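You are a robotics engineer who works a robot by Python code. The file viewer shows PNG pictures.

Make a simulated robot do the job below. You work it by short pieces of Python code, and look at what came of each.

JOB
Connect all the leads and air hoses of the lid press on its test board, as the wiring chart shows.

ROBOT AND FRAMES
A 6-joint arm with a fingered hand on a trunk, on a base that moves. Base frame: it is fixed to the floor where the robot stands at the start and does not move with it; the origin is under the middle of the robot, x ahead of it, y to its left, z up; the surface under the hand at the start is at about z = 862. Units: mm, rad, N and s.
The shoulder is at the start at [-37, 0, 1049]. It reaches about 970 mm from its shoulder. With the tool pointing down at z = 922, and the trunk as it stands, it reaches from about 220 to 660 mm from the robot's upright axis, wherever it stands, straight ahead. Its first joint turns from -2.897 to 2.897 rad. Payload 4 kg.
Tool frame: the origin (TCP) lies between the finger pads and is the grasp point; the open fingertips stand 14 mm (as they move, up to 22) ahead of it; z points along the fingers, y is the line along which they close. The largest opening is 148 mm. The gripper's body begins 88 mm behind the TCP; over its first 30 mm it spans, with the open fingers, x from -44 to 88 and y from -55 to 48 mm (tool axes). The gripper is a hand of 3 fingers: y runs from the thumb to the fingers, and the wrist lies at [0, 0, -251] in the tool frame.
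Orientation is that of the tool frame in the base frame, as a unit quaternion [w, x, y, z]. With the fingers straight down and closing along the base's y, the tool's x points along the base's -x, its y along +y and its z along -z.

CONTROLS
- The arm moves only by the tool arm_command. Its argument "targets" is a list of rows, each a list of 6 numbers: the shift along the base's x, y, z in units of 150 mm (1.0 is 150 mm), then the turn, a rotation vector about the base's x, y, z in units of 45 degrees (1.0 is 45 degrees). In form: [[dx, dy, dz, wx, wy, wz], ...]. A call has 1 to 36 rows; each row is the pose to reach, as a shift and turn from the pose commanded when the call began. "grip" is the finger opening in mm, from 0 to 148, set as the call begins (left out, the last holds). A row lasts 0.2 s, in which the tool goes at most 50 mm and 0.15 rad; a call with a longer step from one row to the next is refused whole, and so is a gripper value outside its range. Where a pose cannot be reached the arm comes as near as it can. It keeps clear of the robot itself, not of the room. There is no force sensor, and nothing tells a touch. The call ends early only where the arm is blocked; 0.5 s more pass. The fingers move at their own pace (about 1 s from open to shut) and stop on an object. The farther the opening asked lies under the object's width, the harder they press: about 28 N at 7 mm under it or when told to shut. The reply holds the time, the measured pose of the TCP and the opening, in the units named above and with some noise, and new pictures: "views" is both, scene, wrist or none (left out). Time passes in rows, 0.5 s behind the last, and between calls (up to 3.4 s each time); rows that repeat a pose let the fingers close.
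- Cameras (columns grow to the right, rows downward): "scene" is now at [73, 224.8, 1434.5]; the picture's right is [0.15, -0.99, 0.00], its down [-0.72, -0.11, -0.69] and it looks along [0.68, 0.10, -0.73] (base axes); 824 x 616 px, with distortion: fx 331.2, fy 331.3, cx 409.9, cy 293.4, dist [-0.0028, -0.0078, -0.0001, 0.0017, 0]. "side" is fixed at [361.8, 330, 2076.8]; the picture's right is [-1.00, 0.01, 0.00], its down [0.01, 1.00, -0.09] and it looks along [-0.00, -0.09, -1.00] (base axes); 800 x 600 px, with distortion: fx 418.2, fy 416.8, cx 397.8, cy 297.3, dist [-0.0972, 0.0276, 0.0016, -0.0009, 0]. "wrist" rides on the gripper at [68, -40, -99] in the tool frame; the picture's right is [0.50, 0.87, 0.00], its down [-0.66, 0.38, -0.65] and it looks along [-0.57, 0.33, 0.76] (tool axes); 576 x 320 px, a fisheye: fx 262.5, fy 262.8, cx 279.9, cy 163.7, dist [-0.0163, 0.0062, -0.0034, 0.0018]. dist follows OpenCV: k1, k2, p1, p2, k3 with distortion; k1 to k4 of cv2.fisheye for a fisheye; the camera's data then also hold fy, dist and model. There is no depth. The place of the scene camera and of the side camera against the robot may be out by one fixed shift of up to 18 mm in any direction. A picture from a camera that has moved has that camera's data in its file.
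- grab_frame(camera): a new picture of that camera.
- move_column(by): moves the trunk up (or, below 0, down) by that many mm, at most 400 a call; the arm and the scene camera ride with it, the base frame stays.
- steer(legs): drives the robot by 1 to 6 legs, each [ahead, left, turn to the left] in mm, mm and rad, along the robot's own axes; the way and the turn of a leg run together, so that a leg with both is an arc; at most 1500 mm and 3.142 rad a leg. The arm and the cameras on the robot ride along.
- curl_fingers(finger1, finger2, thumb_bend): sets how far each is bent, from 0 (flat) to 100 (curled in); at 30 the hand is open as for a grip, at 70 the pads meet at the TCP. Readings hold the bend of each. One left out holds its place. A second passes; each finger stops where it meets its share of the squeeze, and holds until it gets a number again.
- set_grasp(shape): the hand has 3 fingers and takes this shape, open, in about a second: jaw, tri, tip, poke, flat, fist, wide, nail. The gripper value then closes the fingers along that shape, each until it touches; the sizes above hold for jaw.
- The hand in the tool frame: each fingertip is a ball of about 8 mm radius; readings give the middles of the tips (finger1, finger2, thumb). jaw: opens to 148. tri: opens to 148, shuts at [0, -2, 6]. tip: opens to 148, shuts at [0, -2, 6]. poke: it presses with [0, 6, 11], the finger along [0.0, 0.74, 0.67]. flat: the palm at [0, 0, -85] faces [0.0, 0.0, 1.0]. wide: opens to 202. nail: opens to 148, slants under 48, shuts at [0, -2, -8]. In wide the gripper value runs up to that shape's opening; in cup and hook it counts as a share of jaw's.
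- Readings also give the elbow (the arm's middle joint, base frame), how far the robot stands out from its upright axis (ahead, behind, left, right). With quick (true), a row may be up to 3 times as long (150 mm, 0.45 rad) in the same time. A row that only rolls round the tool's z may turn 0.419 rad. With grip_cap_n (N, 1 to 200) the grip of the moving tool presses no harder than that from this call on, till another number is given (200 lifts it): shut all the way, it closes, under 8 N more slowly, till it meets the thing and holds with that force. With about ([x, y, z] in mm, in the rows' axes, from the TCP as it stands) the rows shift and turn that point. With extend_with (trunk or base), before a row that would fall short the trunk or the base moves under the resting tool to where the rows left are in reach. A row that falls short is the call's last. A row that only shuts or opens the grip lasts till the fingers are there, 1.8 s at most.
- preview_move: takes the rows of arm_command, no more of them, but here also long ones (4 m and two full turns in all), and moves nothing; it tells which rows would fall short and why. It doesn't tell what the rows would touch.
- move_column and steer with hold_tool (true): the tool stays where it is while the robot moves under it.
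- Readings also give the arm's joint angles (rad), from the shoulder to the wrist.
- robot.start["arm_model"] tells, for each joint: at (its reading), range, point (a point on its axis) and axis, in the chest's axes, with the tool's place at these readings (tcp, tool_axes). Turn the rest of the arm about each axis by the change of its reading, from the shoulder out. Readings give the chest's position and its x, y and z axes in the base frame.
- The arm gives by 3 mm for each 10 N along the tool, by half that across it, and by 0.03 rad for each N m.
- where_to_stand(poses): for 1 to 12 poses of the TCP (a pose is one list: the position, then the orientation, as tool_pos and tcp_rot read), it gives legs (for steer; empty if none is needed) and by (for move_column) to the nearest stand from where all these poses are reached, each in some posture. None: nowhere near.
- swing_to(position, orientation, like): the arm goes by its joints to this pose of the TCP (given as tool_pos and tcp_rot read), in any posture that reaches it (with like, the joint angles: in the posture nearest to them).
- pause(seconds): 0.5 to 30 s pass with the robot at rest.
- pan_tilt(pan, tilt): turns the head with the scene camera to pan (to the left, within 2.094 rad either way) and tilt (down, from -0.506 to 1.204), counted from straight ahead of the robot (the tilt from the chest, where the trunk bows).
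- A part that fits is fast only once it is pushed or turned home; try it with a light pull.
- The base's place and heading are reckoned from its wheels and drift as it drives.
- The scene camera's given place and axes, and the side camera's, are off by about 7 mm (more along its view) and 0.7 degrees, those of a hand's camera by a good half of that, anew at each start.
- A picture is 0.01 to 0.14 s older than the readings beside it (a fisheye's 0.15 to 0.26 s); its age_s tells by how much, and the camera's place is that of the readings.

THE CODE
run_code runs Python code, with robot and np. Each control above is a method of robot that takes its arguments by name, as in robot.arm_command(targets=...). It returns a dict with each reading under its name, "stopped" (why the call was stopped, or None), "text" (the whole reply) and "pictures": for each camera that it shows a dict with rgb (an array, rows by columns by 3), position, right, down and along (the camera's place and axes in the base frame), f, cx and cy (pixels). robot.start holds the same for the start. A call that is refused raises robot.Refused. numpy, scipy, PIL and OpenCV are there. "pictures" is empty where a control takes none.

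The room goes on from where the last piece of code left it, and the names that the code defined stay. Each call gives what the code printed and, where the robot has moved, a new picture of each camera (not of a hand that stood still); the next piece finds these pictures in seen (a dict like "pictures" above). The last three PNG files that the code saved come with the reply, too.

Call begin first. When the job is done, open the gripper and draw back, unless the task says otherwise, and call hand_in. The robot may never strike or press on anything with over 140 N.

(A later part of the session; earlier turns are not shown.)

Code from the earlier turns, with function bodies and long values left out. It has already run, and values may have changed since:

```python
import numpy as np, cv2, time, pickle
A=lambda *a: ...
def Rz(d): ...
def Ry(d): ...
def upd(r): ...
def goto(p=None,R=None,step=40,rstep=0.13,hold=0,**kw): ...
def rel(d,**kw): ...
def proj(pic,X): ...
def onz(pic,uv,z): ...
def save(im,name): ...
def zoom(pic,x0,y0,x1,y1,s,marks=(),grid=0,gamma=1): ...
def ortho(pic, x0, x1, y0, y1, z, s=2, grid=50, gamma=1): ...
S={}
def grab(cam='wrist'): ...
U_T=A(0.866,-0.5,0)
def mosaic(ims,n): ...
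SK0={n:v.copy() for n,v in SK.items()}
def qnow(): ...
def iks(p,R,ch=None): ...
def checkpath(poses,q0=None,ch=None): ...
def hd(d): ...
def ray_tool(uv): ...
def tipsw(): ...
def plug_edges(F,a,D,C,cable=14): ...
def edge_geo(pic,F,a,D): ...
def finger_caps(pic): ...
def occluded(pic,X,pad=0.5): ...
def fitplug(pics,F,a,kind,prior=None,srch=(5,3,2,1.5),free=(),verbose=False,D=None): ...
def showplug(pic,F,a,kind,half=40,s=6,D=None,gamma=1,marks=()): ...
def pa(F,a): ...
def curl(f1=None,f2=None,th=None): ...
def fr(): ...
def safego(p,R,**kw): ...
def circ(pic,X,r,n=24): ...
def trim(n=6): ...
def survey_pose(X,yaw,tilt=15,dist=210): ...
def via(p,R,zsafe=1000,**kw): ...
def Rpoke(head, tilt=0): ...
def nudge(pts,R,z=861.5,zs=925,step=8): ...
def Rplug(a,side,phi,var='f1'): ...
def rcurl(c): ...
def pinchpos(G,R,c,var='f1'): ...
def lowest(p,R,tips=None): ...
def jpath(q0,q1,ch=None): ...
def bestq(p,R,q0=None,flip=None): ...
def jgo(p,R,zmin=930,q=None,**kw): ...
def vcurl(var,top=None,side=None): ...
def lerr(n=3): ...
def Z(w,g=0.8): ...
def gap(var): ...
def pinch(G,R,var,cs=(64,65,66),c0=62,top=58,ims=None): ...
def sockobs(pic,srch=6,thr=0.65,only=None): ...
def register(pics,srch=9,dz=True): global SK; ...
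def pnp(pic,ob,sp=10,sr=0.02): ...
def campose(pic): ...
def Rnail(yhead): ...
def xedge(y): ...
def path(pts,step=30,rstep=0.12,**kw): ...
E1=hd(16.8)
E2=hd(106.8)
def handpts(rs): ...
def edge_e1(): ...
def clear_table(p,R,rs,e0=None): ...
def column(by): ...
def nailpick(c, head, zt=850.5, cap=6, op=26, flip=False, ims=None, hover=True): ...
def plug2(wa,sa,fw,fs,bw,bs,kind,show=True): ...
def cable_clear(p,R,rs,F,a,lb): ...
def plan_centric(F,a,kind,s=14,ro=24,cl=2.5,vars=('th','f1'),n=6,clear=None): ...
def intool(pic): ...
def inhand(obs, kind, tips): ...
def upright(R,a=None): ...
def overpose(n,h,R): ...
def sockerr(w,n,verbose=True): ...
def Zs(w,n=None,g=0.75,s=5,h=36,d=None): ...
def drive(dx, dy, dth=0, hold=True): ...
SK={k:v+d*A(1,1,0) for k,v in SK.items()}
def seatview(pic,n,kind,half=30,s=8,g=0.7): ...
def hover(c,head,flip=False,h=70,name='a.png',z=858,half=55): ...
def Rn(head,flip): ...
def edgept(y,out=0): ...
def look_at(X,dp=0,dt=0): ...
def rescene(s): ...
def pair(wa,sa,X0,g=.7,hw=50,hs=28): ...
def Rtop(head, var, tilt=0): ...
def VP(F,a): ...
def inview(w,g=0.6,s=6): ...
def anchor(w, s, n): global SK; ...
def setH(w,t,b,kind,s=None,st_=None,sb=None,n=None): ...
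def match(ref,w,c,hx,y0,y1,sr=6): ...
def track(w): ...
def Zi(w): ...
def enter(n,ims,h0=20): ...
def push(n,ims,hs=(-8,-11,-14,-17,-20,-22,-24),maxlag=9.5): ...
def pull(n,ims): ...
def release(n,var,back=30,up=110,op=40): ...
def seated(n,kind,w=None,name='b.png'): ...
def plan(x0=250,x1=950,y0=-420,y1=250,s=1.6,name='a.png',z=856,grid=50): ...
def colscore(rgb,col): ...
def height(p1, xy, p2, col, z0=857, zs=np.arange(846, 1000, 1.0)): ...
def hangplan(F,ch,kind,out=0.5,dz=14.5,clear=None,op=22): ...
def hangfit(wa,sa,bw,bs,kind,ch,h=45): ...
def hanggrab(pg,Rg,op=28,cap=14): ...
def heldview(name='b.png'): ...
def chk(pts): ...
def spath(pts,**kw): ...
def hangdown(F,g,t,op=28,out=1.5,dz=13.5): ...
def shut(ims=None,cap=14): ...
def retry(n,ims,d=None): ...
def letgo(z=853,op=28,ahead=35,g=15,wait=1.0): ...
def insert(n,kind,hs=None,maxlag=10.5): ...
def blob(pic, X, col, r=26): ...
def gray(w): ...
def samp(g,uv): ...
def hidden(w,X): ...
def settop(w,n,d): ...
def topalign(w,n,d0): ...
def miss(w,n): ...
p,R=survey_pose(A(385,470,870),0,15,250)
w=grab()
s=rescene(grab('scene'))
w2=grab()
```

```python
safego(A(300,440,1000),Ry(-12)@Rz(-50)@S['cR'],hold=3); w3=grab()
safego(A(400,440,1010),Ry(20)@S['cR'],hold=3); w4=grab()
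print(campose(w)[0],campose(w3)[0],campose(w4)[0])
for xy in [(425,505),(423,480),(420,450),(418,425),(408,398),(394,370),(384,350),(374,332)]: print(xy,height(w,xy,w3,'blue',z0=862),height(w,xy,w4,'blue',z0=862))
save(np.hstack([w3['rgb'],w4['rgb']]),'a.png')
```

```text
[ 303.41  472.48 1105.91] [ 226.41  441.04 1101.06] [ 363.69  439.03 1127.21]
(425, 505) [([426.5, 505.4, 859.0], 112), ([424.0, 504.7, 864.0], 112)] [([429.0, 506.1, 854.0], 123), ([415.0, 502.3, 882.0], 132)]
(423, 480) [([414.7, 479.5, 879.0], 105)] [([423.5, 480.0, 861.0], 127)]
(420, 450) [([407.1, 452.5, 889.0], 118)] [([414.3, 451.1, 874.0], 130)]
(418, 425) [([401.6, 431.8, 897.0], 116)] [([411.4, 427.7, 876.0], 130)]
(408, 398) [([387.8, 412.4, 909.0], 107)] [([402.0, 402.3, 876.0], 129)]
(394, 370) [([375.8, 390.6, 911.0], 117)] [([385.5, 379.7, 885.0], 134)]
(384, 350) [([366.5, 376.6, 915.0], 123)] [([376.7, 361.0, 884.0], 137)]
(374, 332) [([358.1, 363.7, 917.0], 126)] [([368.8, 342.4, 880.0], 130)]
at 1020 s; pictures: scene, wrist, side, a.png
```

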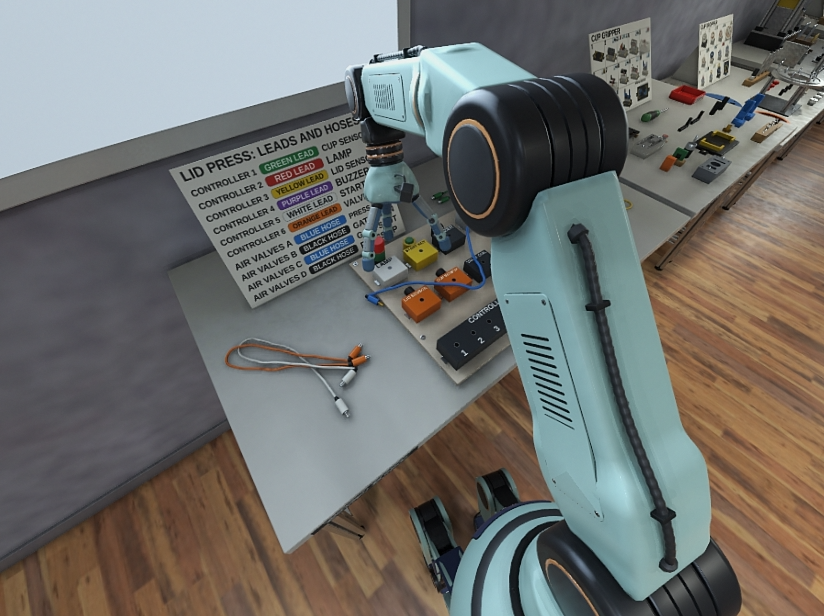

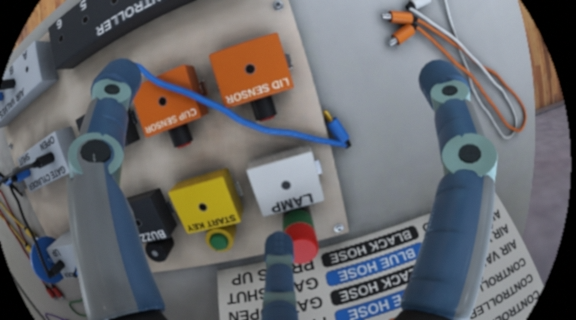

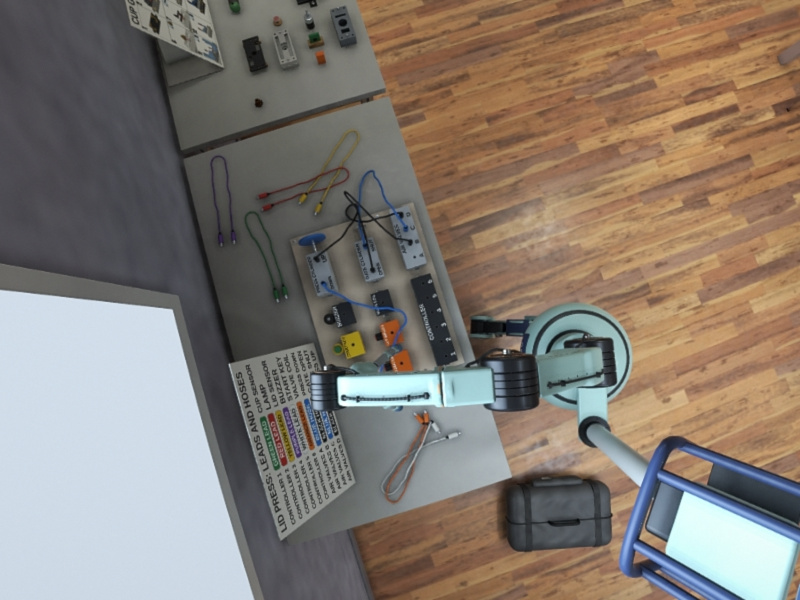

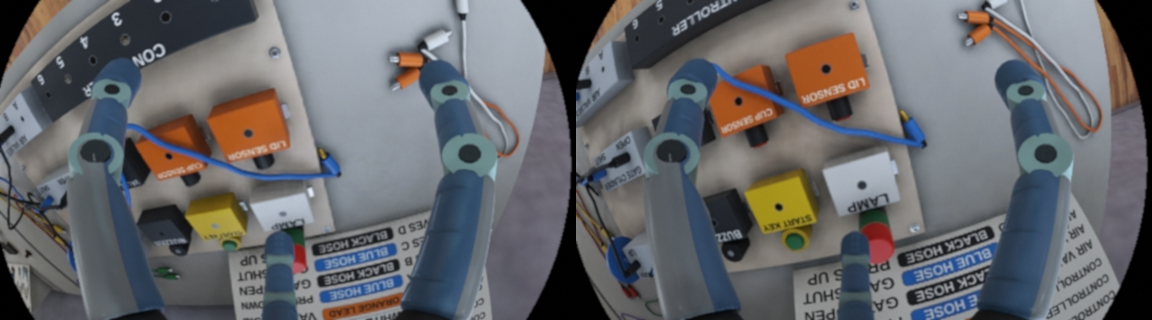

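```python
src='''
def trace(p1,p2,col,uvs,zs=np.arange(846,1000,0.5)):
    out=[]
    for uv in uvs:
        # snap to the cable across the picture, then search along the ray
        v=colscore(cv2.GaussianBlur(p1['rgb'],(0,0),1.2),col); x,y=int(uv[0]),int(uv[1]); pt=v[y-5:y+6,x-5:x+6]; ww=np.maximum(pt-0.7*pt.max(),0)
        yy,xx=np.mgrid[-5:6,-5:6]; uv=A(x+(ww*xx).sum()/ww.sum(),y+(ww*yy).sum()/ww.sum())
        X=A([onz(p1,uv,z) for z in zs]); s_=samp(colscore(cv2.GaussianBlur(p2['rgb'],(0,0),1.5),col),proj(p2,X))
        pk=[i for i in range(1,len(s_)-1) if s_[i]>=s_[i-1] and s_[i]>s_[i+1] and s_[i]>0.6*s_.max()]
        print(uv,[(X[i].round(1).tolist(),int(s_[i])) for i in pk]); out.append(X[int(np.argmax(s_))])
    return A(out)
'''
exec(src); open('lib17.py','a').write(src)
T_=trace(w4,w3,'blue',[(335,142),(310,137),(285,133),(262,129),(235,117),(205,100),(175,86)])
s=rescene(grab('scene')); T_=trace(w4,s,'blue',[(335,142),(310,137),(285,133),(262,129),(235,117),(205,100),(175,86)])
```

```text
[335.95 141.52] [([424.7, 497.8, 864.0], 88)]
[309.85 137.48] [([418.0, 468.5, 877.0], 97)]
[285.06 132.1 ] [([411.6, 444.0, 883.0], 99)]
[262.06 128.57] [([407.0, 422.8, 890.0], 98)]
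[234.76 116.67] [([394.9, 398.6, 895.0], 95)]
[205.13 100.8 ] [([379.4, 372.6, 899.0], 100)]
[175.1   88.14] [([366.1, 343.7, 898.5], 92)]
scene pnp 9 [-1.16 -0.88  1.33  0.34  1.24  1.35] 0.06
[335.95 141.52] []
[309.85 137.48] [([418.3, 468.6, 875.5], 54)]
[285.06 132.1 ] [([410.9, 444.0, 886.5], 52)]
[262.06 128.57] [([407.2, 422.7, 888.5], 49)]
[234.76 116.67] [([394.9, 398.6, 895.0], 46)]
[205.13 100.8 ] [([379.5, 372.1, 897.0], 36)]
[175.1   88.14] [([366.2, 342.7, 896.0], 6)]
at 1020 s; pictures: none, as the robot has not moved
```

```python
safego(A(340,370,1030),Rtop(30,'th',0)); drive(-70,-140); look_at([300,230,880])
upd(robot.set_grasp(shape='nail')); goto(grip=22,hold=2)
for fl in (False,True): print(fl,iks(A(368,347,892),Rn(65,fl))[:1])
R=Rn(65,True); jgo(A(368,347,960)+R@(12*U_T),R,zmin=930,hold=3); w=grab(); register([w],dz=False)
save(ortho(w,320,420,290,410,895.5,6,10,gamma=0.8),'a.png')
```

```text
[-150.4, 264.3, 0.004] [339.7, 369.2, 1028.8] [-0.215, 0.283, 0.0, 1.473, -0.04, 1.21, -0.3]
False [array([-0.15,  0.49,  1.54, -0.03,  0.93, -2.53])]
True [array([-0.16,  0.49,  1.54, -0.03,  0.93,  0.61])]
reg 6 [-3.38  1.26 -0.   -2.49] med 0.2164549639511293
reg 6 [ 0.08  0.21 -0.    0.26] med 0.449386672578342
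drift [-7.03  5.7   0.11] [0.33 7.85 0.11]
at 1033 s; pictures: scene, wrist, side, a.png
```

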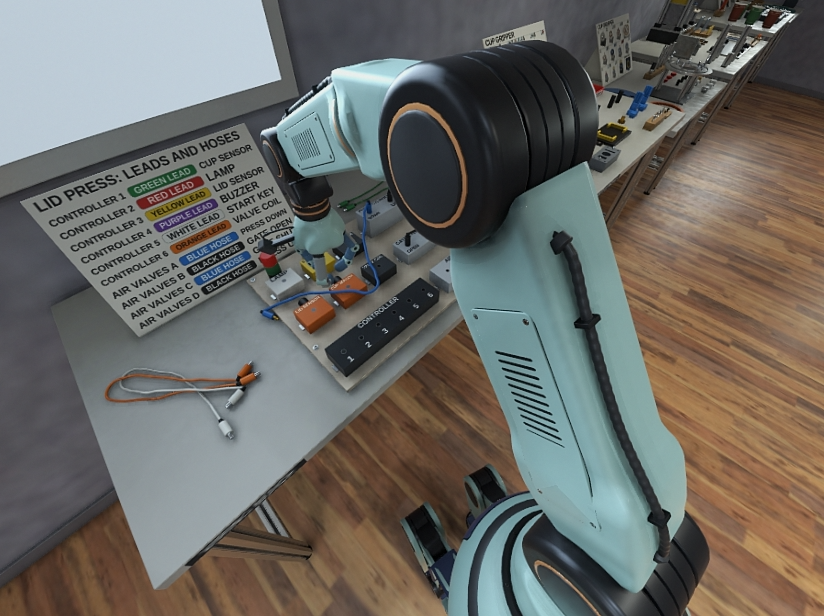

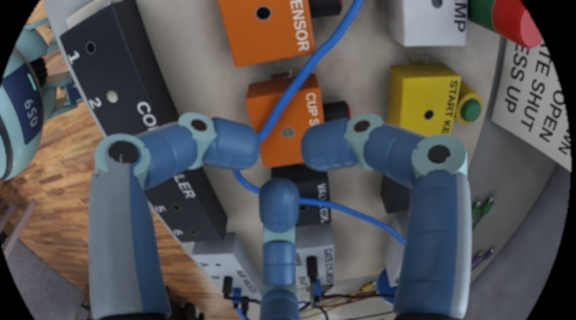

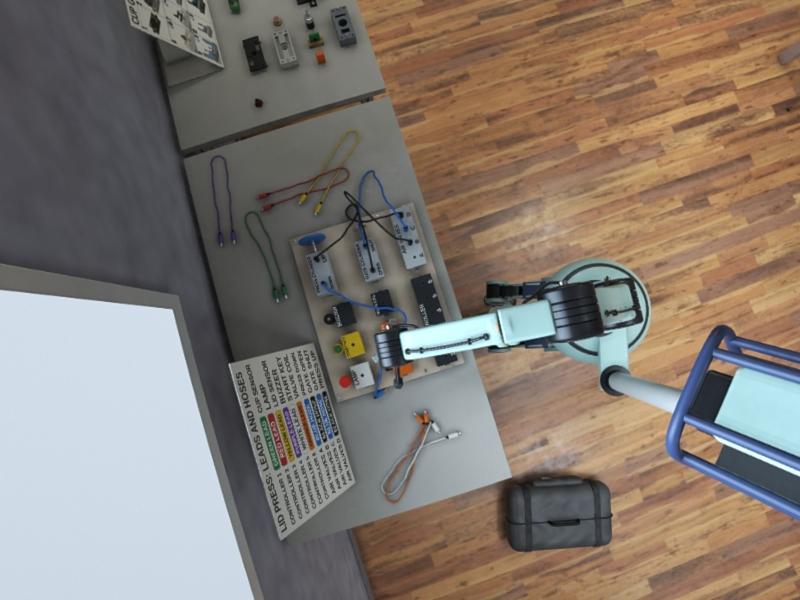

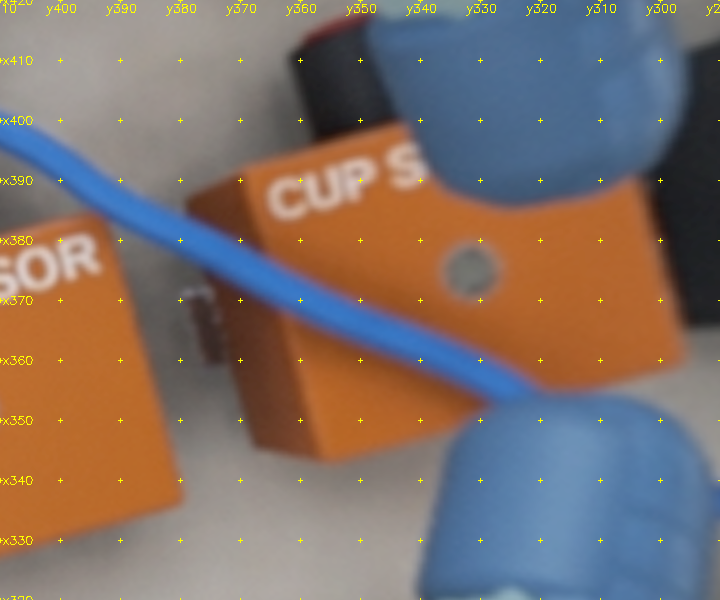

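```python
def edge_e1(): return (A(317,-211,0)+(SK[S.get('eref','C5')]-SK0[S.get('eref','C5')]))@E1
ims=[]; nailpick((366,348.5),66,zt=891,flip=True,op=20,cap=7,ims=ims)
rel([0,0,16],step=6,hold=1); ims.append(Z(grab())); fr()
save(mosaic(ims,3),'a.png')
if S['r']['grip_width']>2:
    spath([(A(360,350,1000),Rn(70,True)),(A(350,320,1090),Rn(90,True))],step=18); goto(hold=2)
```

```text
e [-1.04  0.36 -0.2 ] down [1.59 0.13 1.  ]
r [18.03 18.51 18.3 ] z [-8.1 -7.6 -8.1] bend [70.0, 70.0, 58.0] world z [900.06 899.68 900.06]
width 4.9
r [10.32  9.04 12.2 ] z [-7.8 -9.  -8.6] bend [73.0, 74.0, 62.0] world z [900.2  901.42 900.98]
r [ 9.58  9.04 12.  ] z [-7.5 -9.  -6.6] bend [73.0, 74.0, 62.0] world z [915.68 917.24 914.77]
path True 0.63 0.14 q1min 0.26 [-0.12  0.26  1.32 -0.02  1.38  0.12]
at 1043 s; pictures: scene, wrist, side, a.png
```

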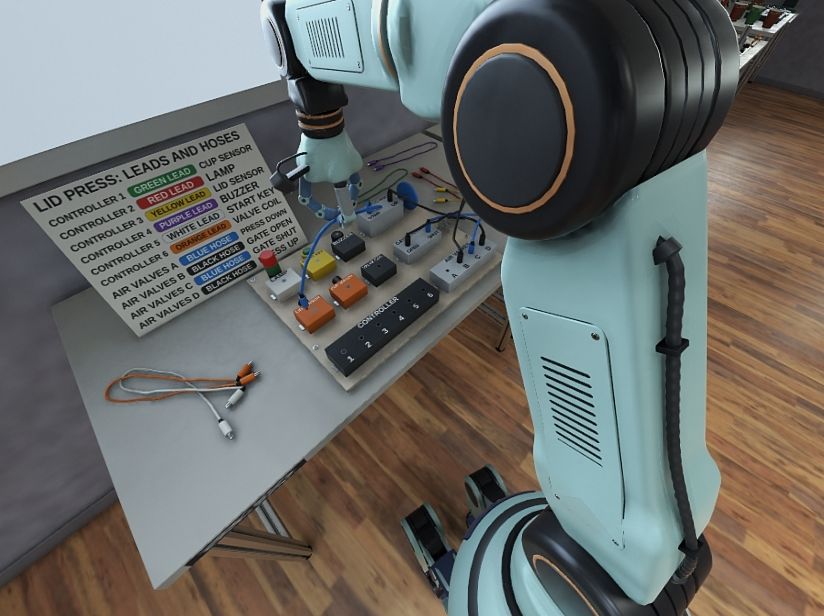

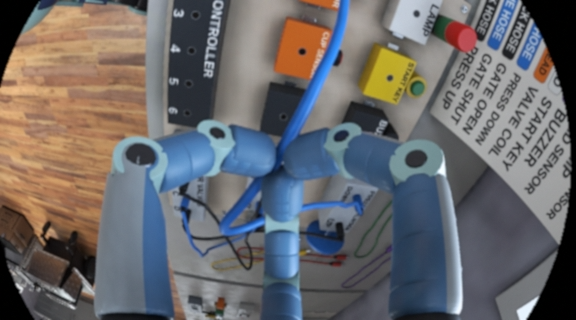

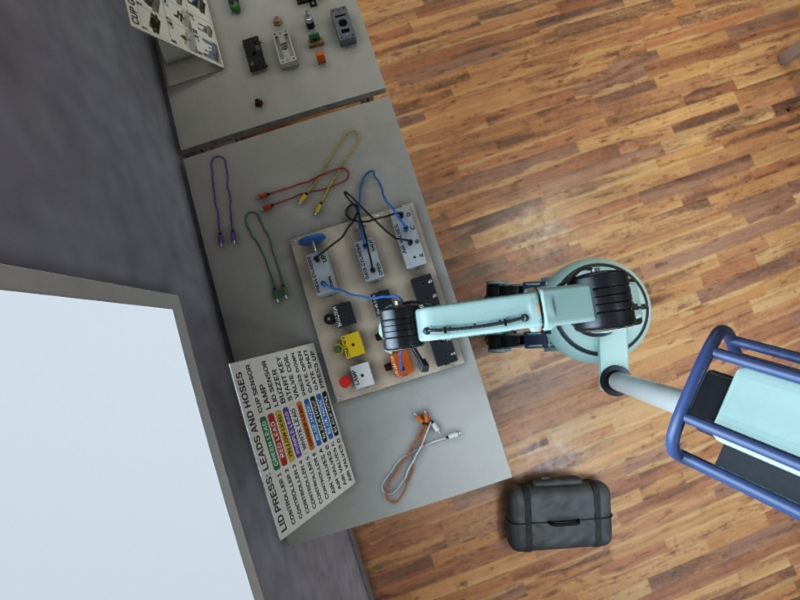

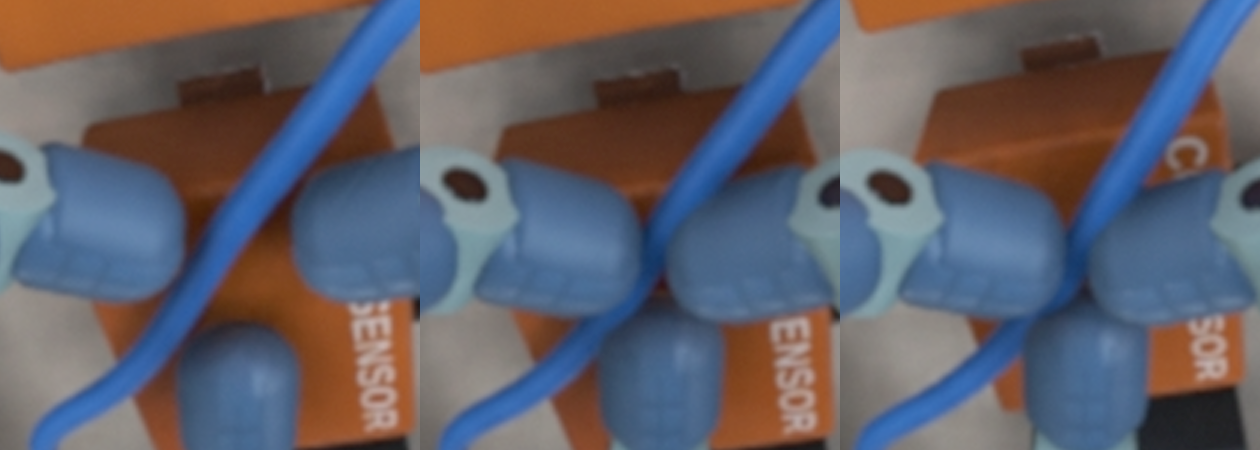

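```python
src='''
def U(u,v,z=0): return (edge_e1()+u)*E1+v*E2+A(0,0,z)
def UV(X): return A(X@E1-edge_e1(),X@E2,X[2]).round(1)
'''
exec(src); open('lib17.py','a').write(src)
print({k:UV(v).tolist() for k,v in SK.items()}); print(UV(S['p']))
Rl=Rn(195,True); ND=SK['DOWN']+A(0,0,32)
pts=[(U(180,170,1105),Rn(130,True)),(U(150,110,1090),Rn(175,True)),(U(110,100,1040),Rl),(U(85,100,975),Rl),(U(110,100,925),Rl)]
print([round(np.linalg.norm(p+A(0,0,8)-ND)) for p,_ in pts])
spath(pts,step=14,rstep=0.09); goto(hold=3); fr()
s=rescene(grab('scene')); sd=grab('side'); save(np.hstack([zoom(s,340,200,500,380,4,grid=20,gamma=0.8),zoom(sd,320,220,500,400,4,grid=20,gamma=0.8)]),'a.png')
```

```text
{'C1': [89.5, 316.2, 896.9], 'C2': [88.8, 273.0, 897.1], 'C3': [88.0, 229.9, 897.2], 'C4': [87.3, 187.0, 897.3], 'C5': [86.5, 144.0, 897.4], 'C6': [85.7, 101.1, 897.3], 'A': [84.1, 21.8, 897.5], 'B': [83.4, -20.0, 897.5], 'C': [82.6, -61.8, 897.6], 'D': [81.8, -103.7, 897.5], 'LID': [214.2, 296.2, 892.3], 'CUP': [212.5, 206.1, 892.4], 'COIL': [210.7, 116.2, 892.4], 'OPEN': [208.9, 22.4, 898.5], 'SHUT': [207.5, -49.4, 898.5], 'LAMP': [329.4, 294.0, 892.5], 'KEY': [327.4, 203.9, 892.6], 'BUZZ': [325.5, 114.0, 892.8], 'DOWN': [348.4, 19.7, 920.8], 'UP': [347.2, -52.2, 920.8]}
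[ 186.9  206.2 1089.8]
[277, 262, 269, 277, 252]
path True 0.58 0.14 q1min 0.17 [ 0.14  0.3   1.77  0.03  0.9  -1.99]
r [ 9.7   9.44 10.7 ] z [-8.  -8.7 -7.4] bend [74.0, 74.0, 62.0] world z [932.07 932.76 931.56]
scene pnp 13 [-3.89  1.05 -0.42  0.2   3.15  3.87] 0.04
at 1054 s; pictures: scene, wrist, side, a.png
```

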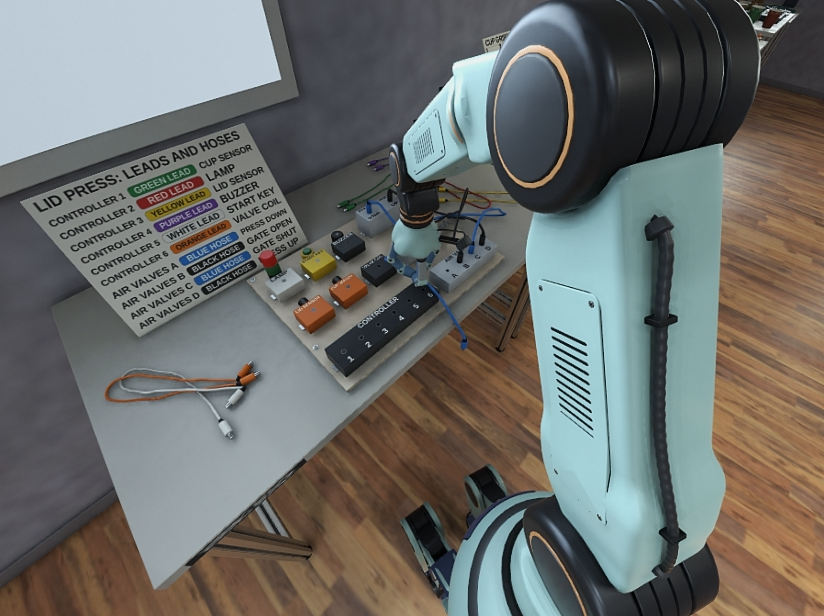

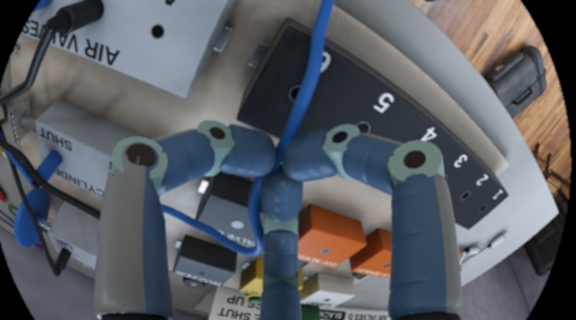

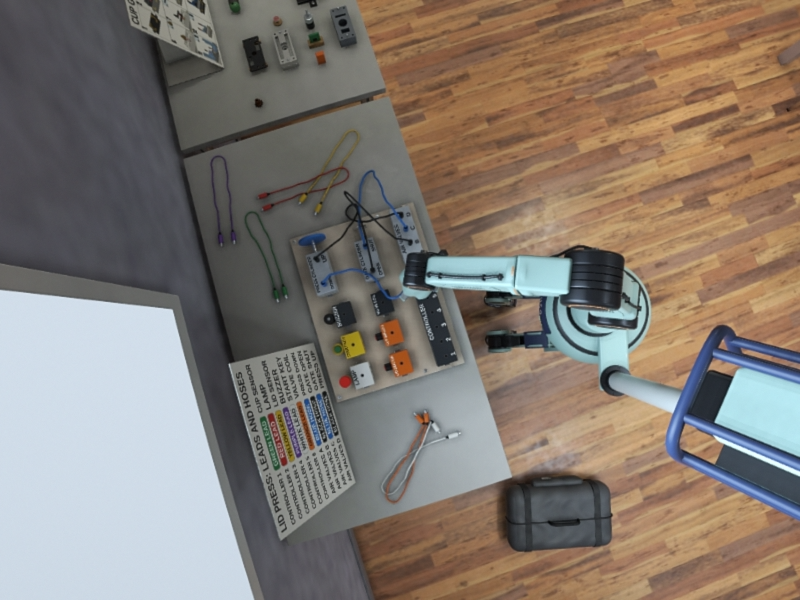

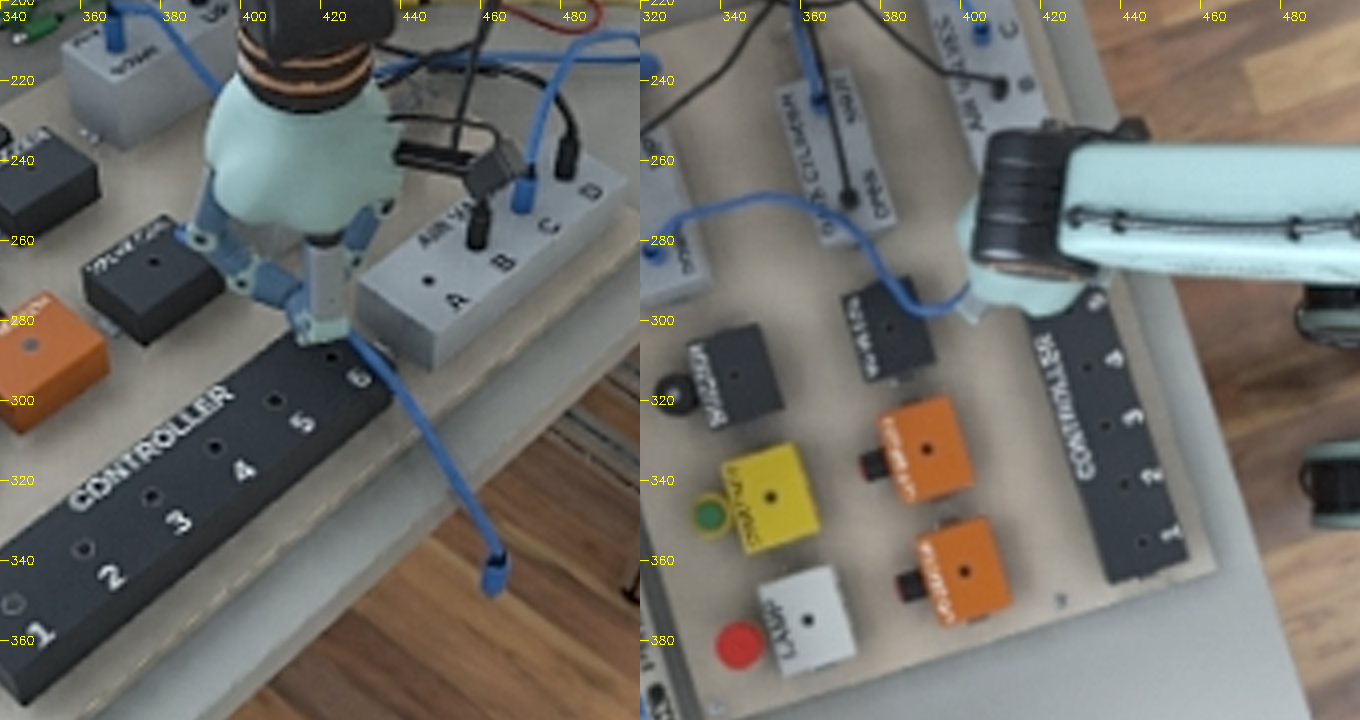

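```python
spath([(U(66,95,935),Rl),(U(100,100,920),Rl),(U(104,100,902),Rl)],step=8); goto(grip=28,hold=4); rel([0,0,70],step=15); upd(robot.pause(seconds=1.5))
s=rescene(grab('scene')); sd=grab('side'); save(zoom(s,340,200,540,400,4,grid=20,gamma=0.8),'a.png')
```

```text
path True 0.67 0.09 q1min 0.2 [ 0.15  0.32  1.81  0.04  0.83 -2.  ]
scene pnp 12 [-3.78  1.01 -0.4   0.18  3.11  3.92] 0.06
at 1062 s; pictures: scene, wrist, side, a.png
```

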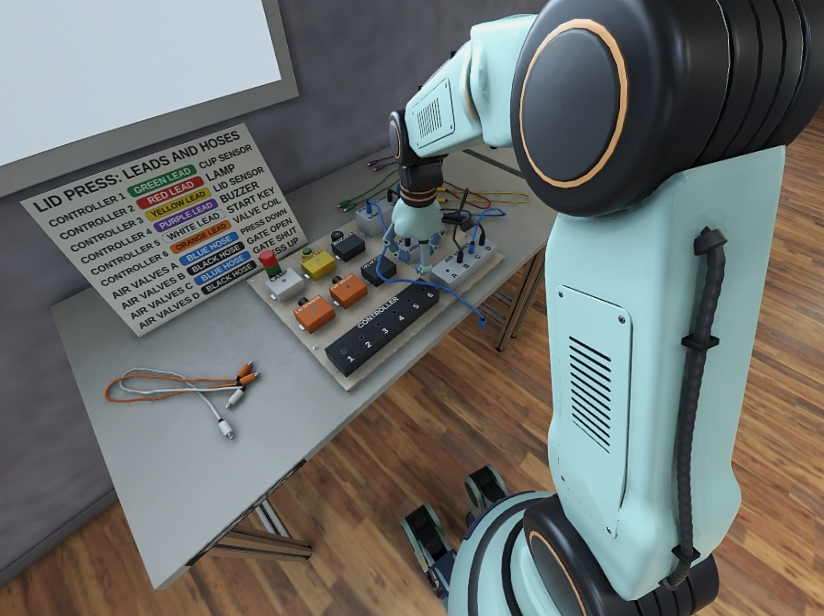

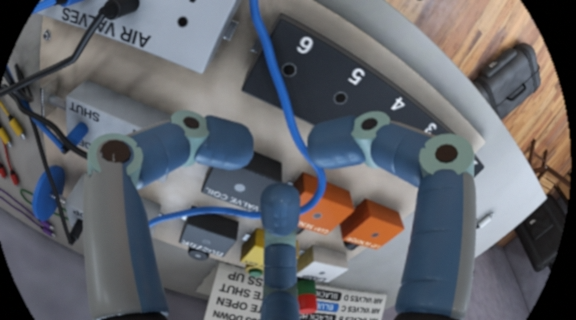

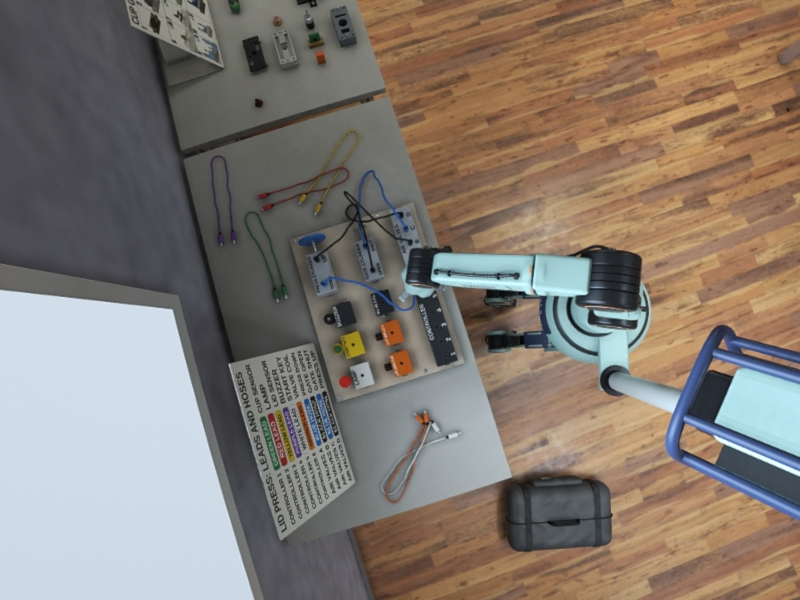

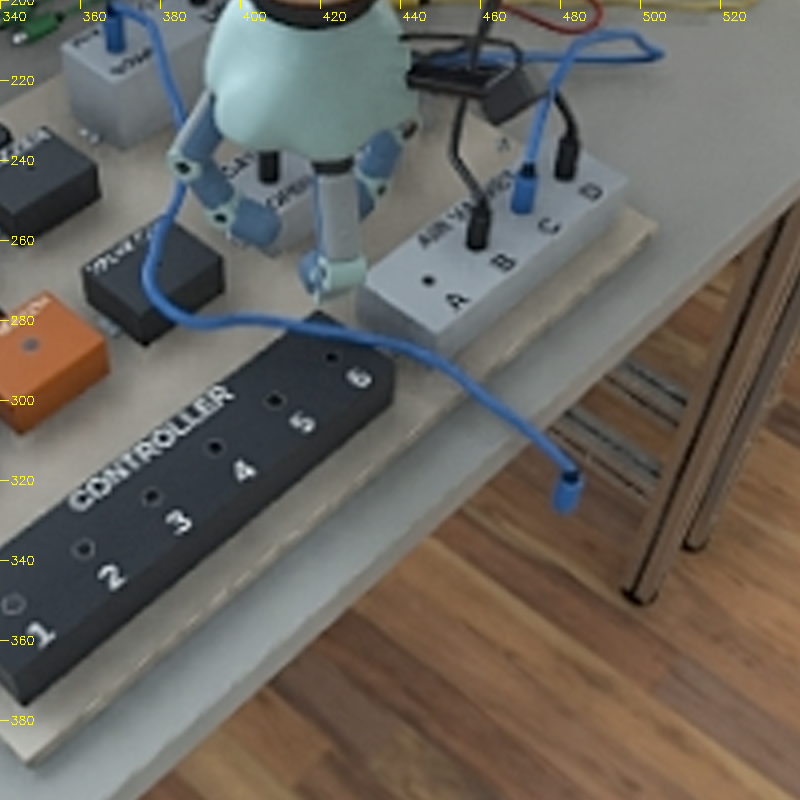

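```python
src='''
def twoviews(N,g=20,z=935,hw=50):
    if S['r']['shape']!='jaw': upd(robot.set_grasp(shape='jaw'))
    jgo(A(N[0],N[1],z)-12*E1+8*E2,Rtop(g+35,'th',-7),zmin=900,grip=100,hold=3); wa=grab()
    safego(A(N[0],N[1],z)-12*E1-22*E2,Rtop(g-20,'th',-7),hold=3); wb=grab()
    ims=[]
    for w_ in (wa,wb):
        c=proj(w_,N)[0]; x,y=int(c[0]),int(c[1]); ims.append(zoom(w_,x-hw,y-hw,x+hw,y+hw,5.5,grid=10,gamma=0.7))
    save(np.hstack(ims),'a.png'); return wa,wb
'''
exec(src); open('lib17.py','a').write(src)
N=onz(s,(482,320),830); print(N,UV(N))
wa,wb=twoviews(N,z=945)
```

```text
[189.75  91.   830.  ] [-34.   32.3 830. ]
at 1068 s; pictures: scene, wrist, side, a.png
```

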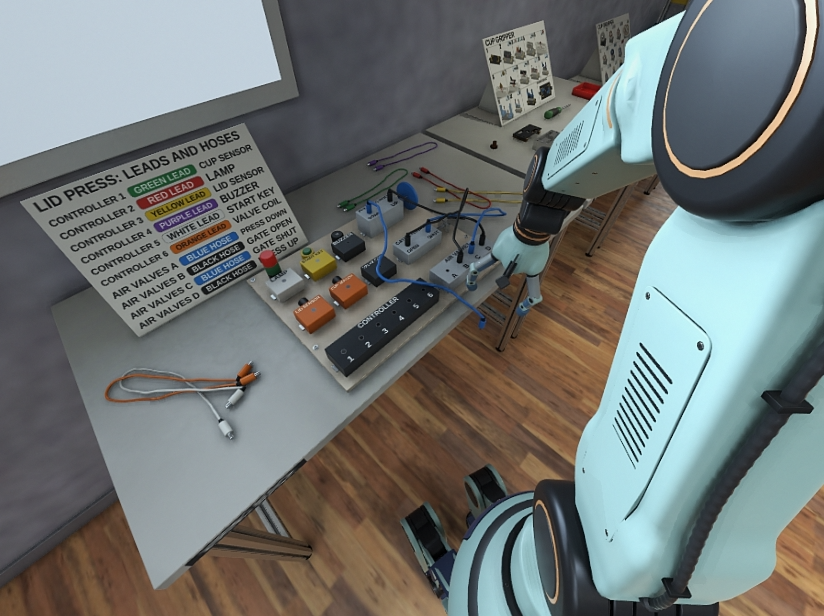

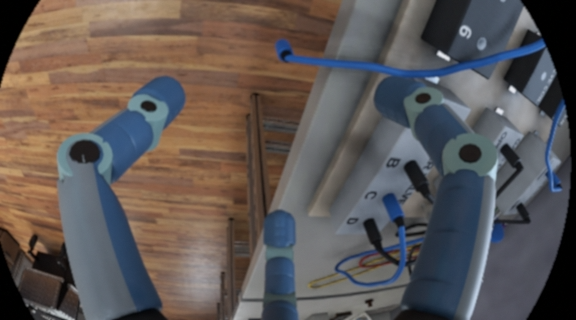

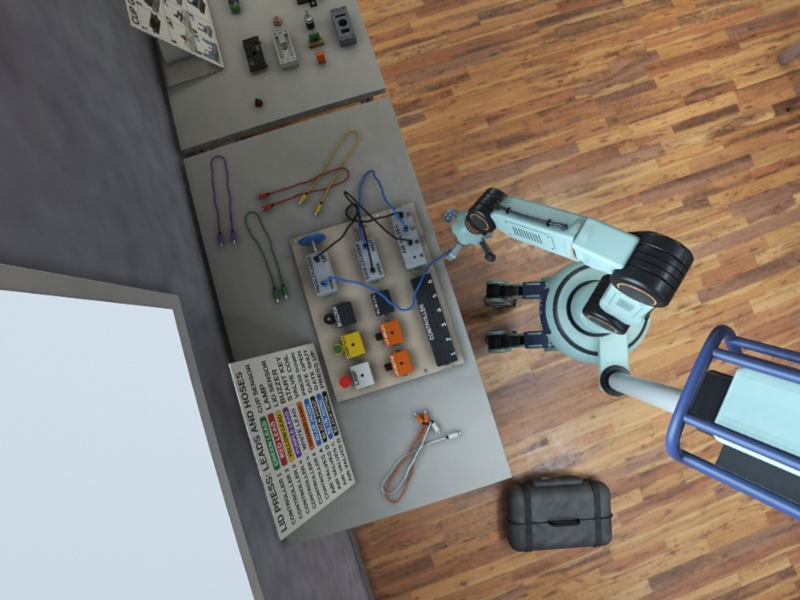

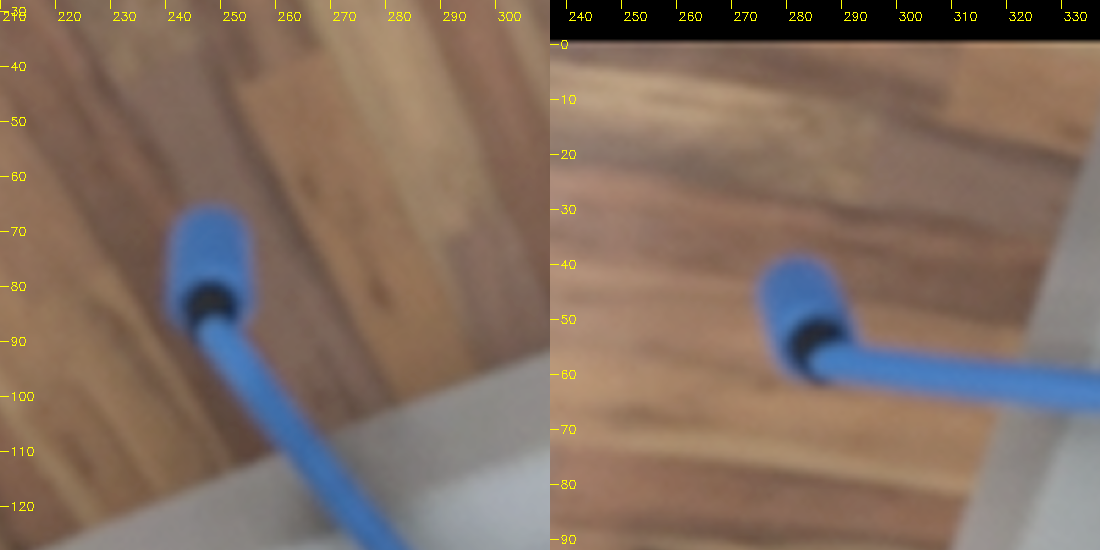

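```python
F,a=hangfit(wa,wb,(248.3,82),(285,53.5),'hose',40,h=55)
```

```text
[195.33  79.85 822.25] [0.16 0.16]
F [195.1   79.38 798.41] heading -49.9 pitch -86.5 out 32.2
gap 20 tilt -13 clear 7.2
cost 27.5 n 87 {}
F [195.88  80.12 799.46] heading -36.5 pitch -89.7
at 1070 s; pictures: scene, wrist, side, a.png
```

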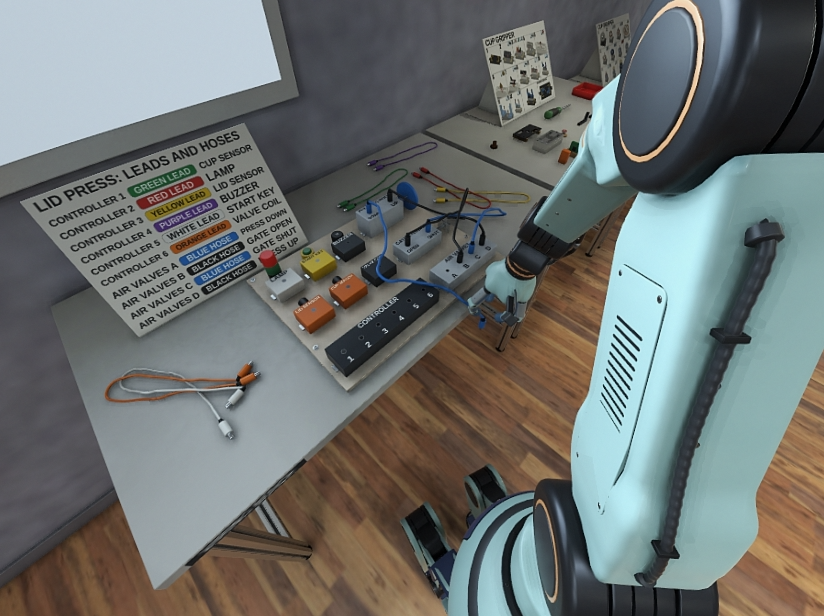

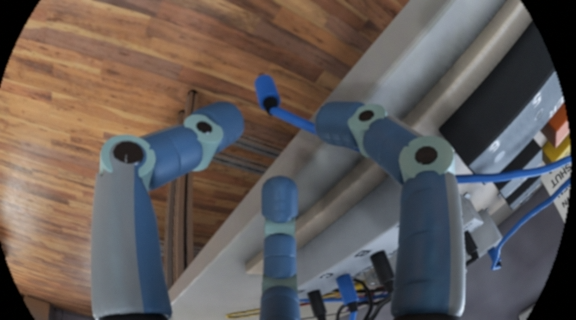

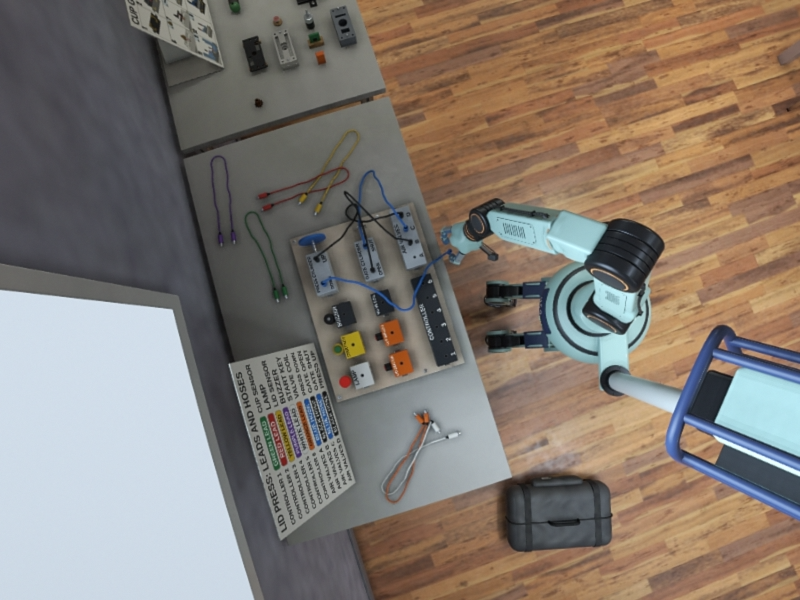

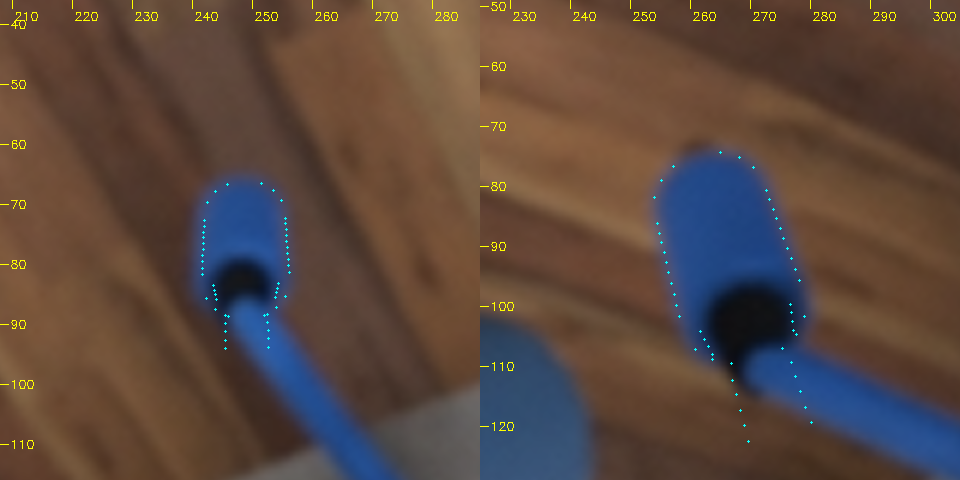

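```python
ims=hangdown(F,25,-14,out=1.5,dz=13); r_=shut(ims)
if 10<r_<14:
    p0=S['cp'].copy(); Rg=S['cR']
    pts=[(p0+A(0,0,85)-5*E1,Rg),(U(-10,10,1020),Rtop(20,'th',-6)),(U(70,-40,1160),Rtop(10,'th',0)),(U(110,-150,1180),Rtop(0,'th',0))]
    print([round(np.linalg.norm(p-ND)) for p,_ in pts])
    spath(pts,step=18); goto(hold=3); fr()
```

```text
clear 4.9478325705391
e [-1.12  0.53 -0.65] down [ 1.57 -0.37  0.02]
r [12.64 13.22 12.2 ] z [5.9 6.  6.1] bend [67.0, 67.0, 68.0] world z [814.15 813.86 809.45]
r [12.64 12.05 11.  ] z [5.9 5.8 4.8] bend [68.0, 67.0, 68.0] world z [814.15 813.92 811.  ]
[390, 365, 352, 370]
path False -9 9 q1min 0.04 [ 0.56  0.64  0.5   0.09  1.85 -0.53]
Traceback (most recent call last):
  File "code171", line 7, in <module>
    spath(pts,step=18); goto(hold=3); fr()
    ~~~~~^^^^^^^^^^^^^
  File "code118", line 7, in spath
    if not chk(pts): raise Stop()
                     ^^^^^^^^^^^^
Stop
at 1078 s; pictures: scene, wrist, side, b.png
```

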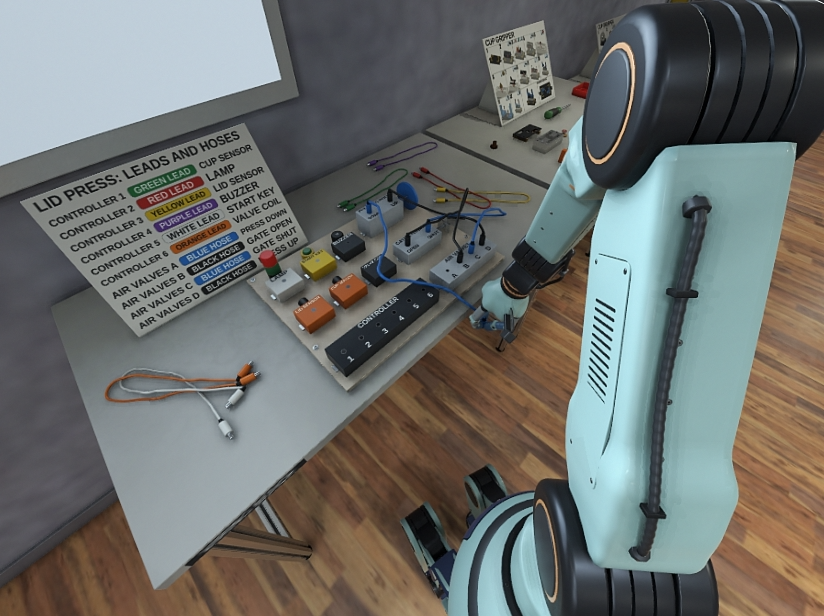

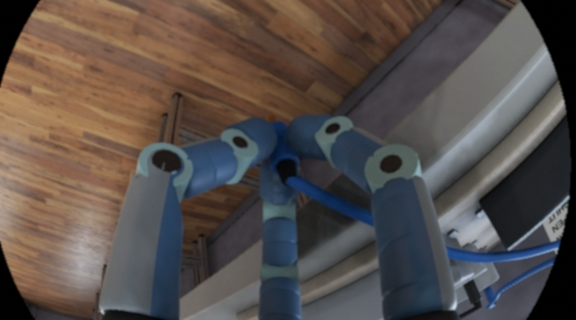

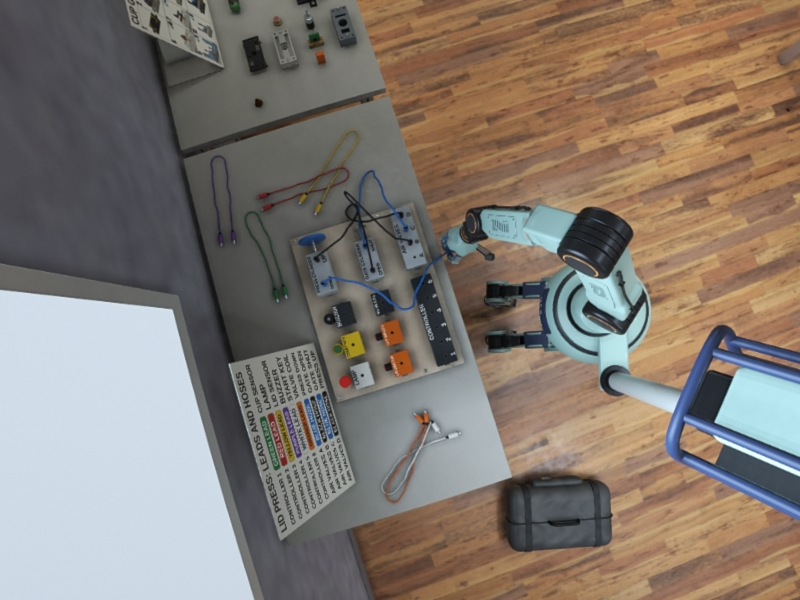

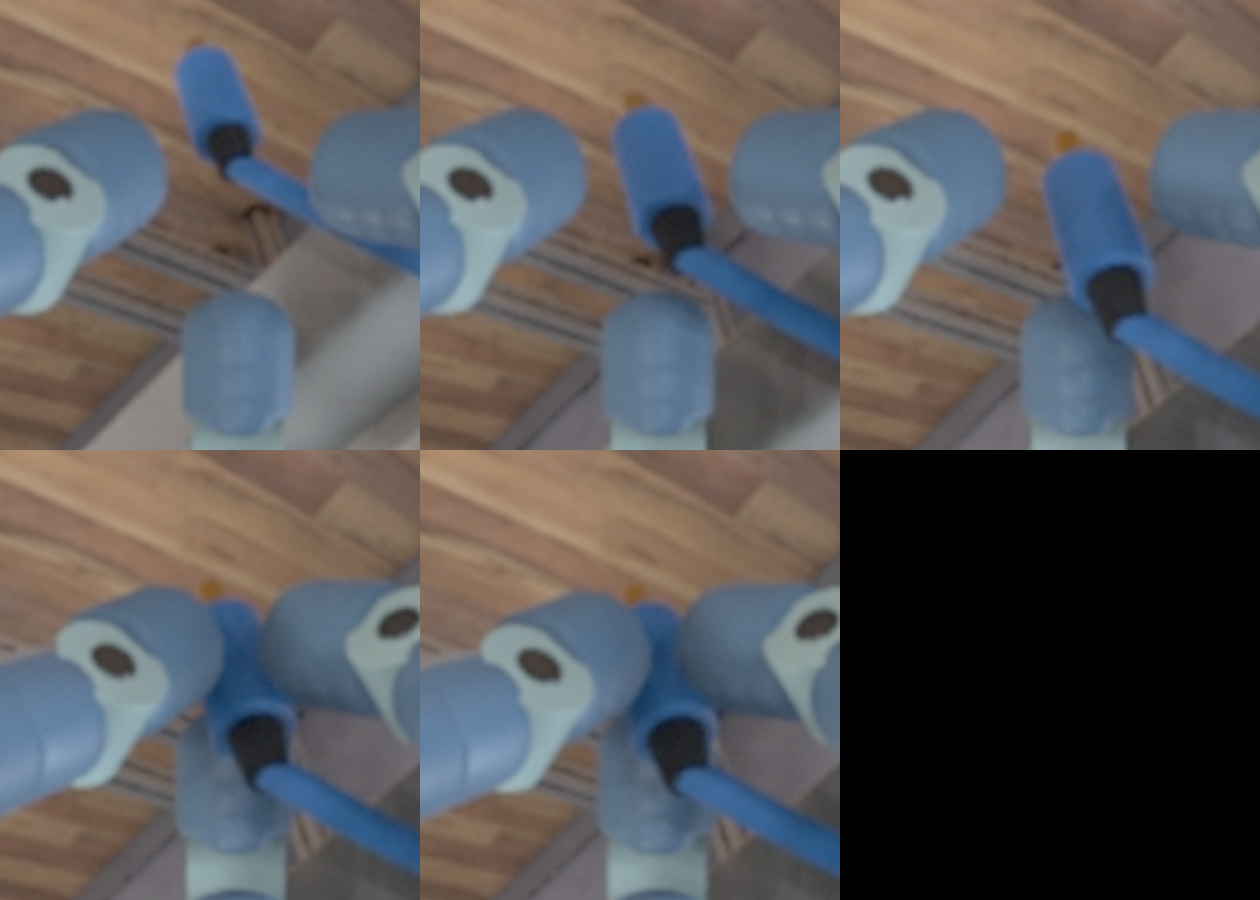

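```python
spath(pts[:2],step=18); drive(115,-130)
spath([(U(70,-20,1180),Rtop(10,'th',0)),(U(120,-150,1200),Rtop(0,'th',0))],step=18); goto(hold=3); look_at([400,80,900]); fr()
```

```text
path True 0.35 0.22 q1min 0.04 [ 0.53  0.04  1.89  0.2   1.   -0.97]
[-35.9, 133.1, -0.001] [219.0, 78.9, 1020.0] [0.288, -0.374, 0.0, 2.334, 0.136, 0.935, -0.709]
path True 0.35 0.15 q1min -0.37 [ 0.43  0.14  1.2   0.08  1.63 -0.42]
Traceback (most recent call last):
  File "code172", line 3, in <module>
    spath([(U(70,-20,1180),Rtop(10,'th',0)),(U(120,-150,1200),Rtop(0,'th',0))],step=18); goto(hold=3); look_at([400,80,900]); fr()
    ~~~~~^^^^^^^^^^^^^^^^^^^^^^^^^^^^^^^^^^^^^^^^^^^^^^^^^^^^^^^^^^^^^^^^^^^^^^^^^^^^^^
  File "code118", line 7, in spath
    if not chk(pts): raise Stop()
                     ^^^^^^^^^^^^
Stop
at 1085 s; pictures: scene, wrist, side
```

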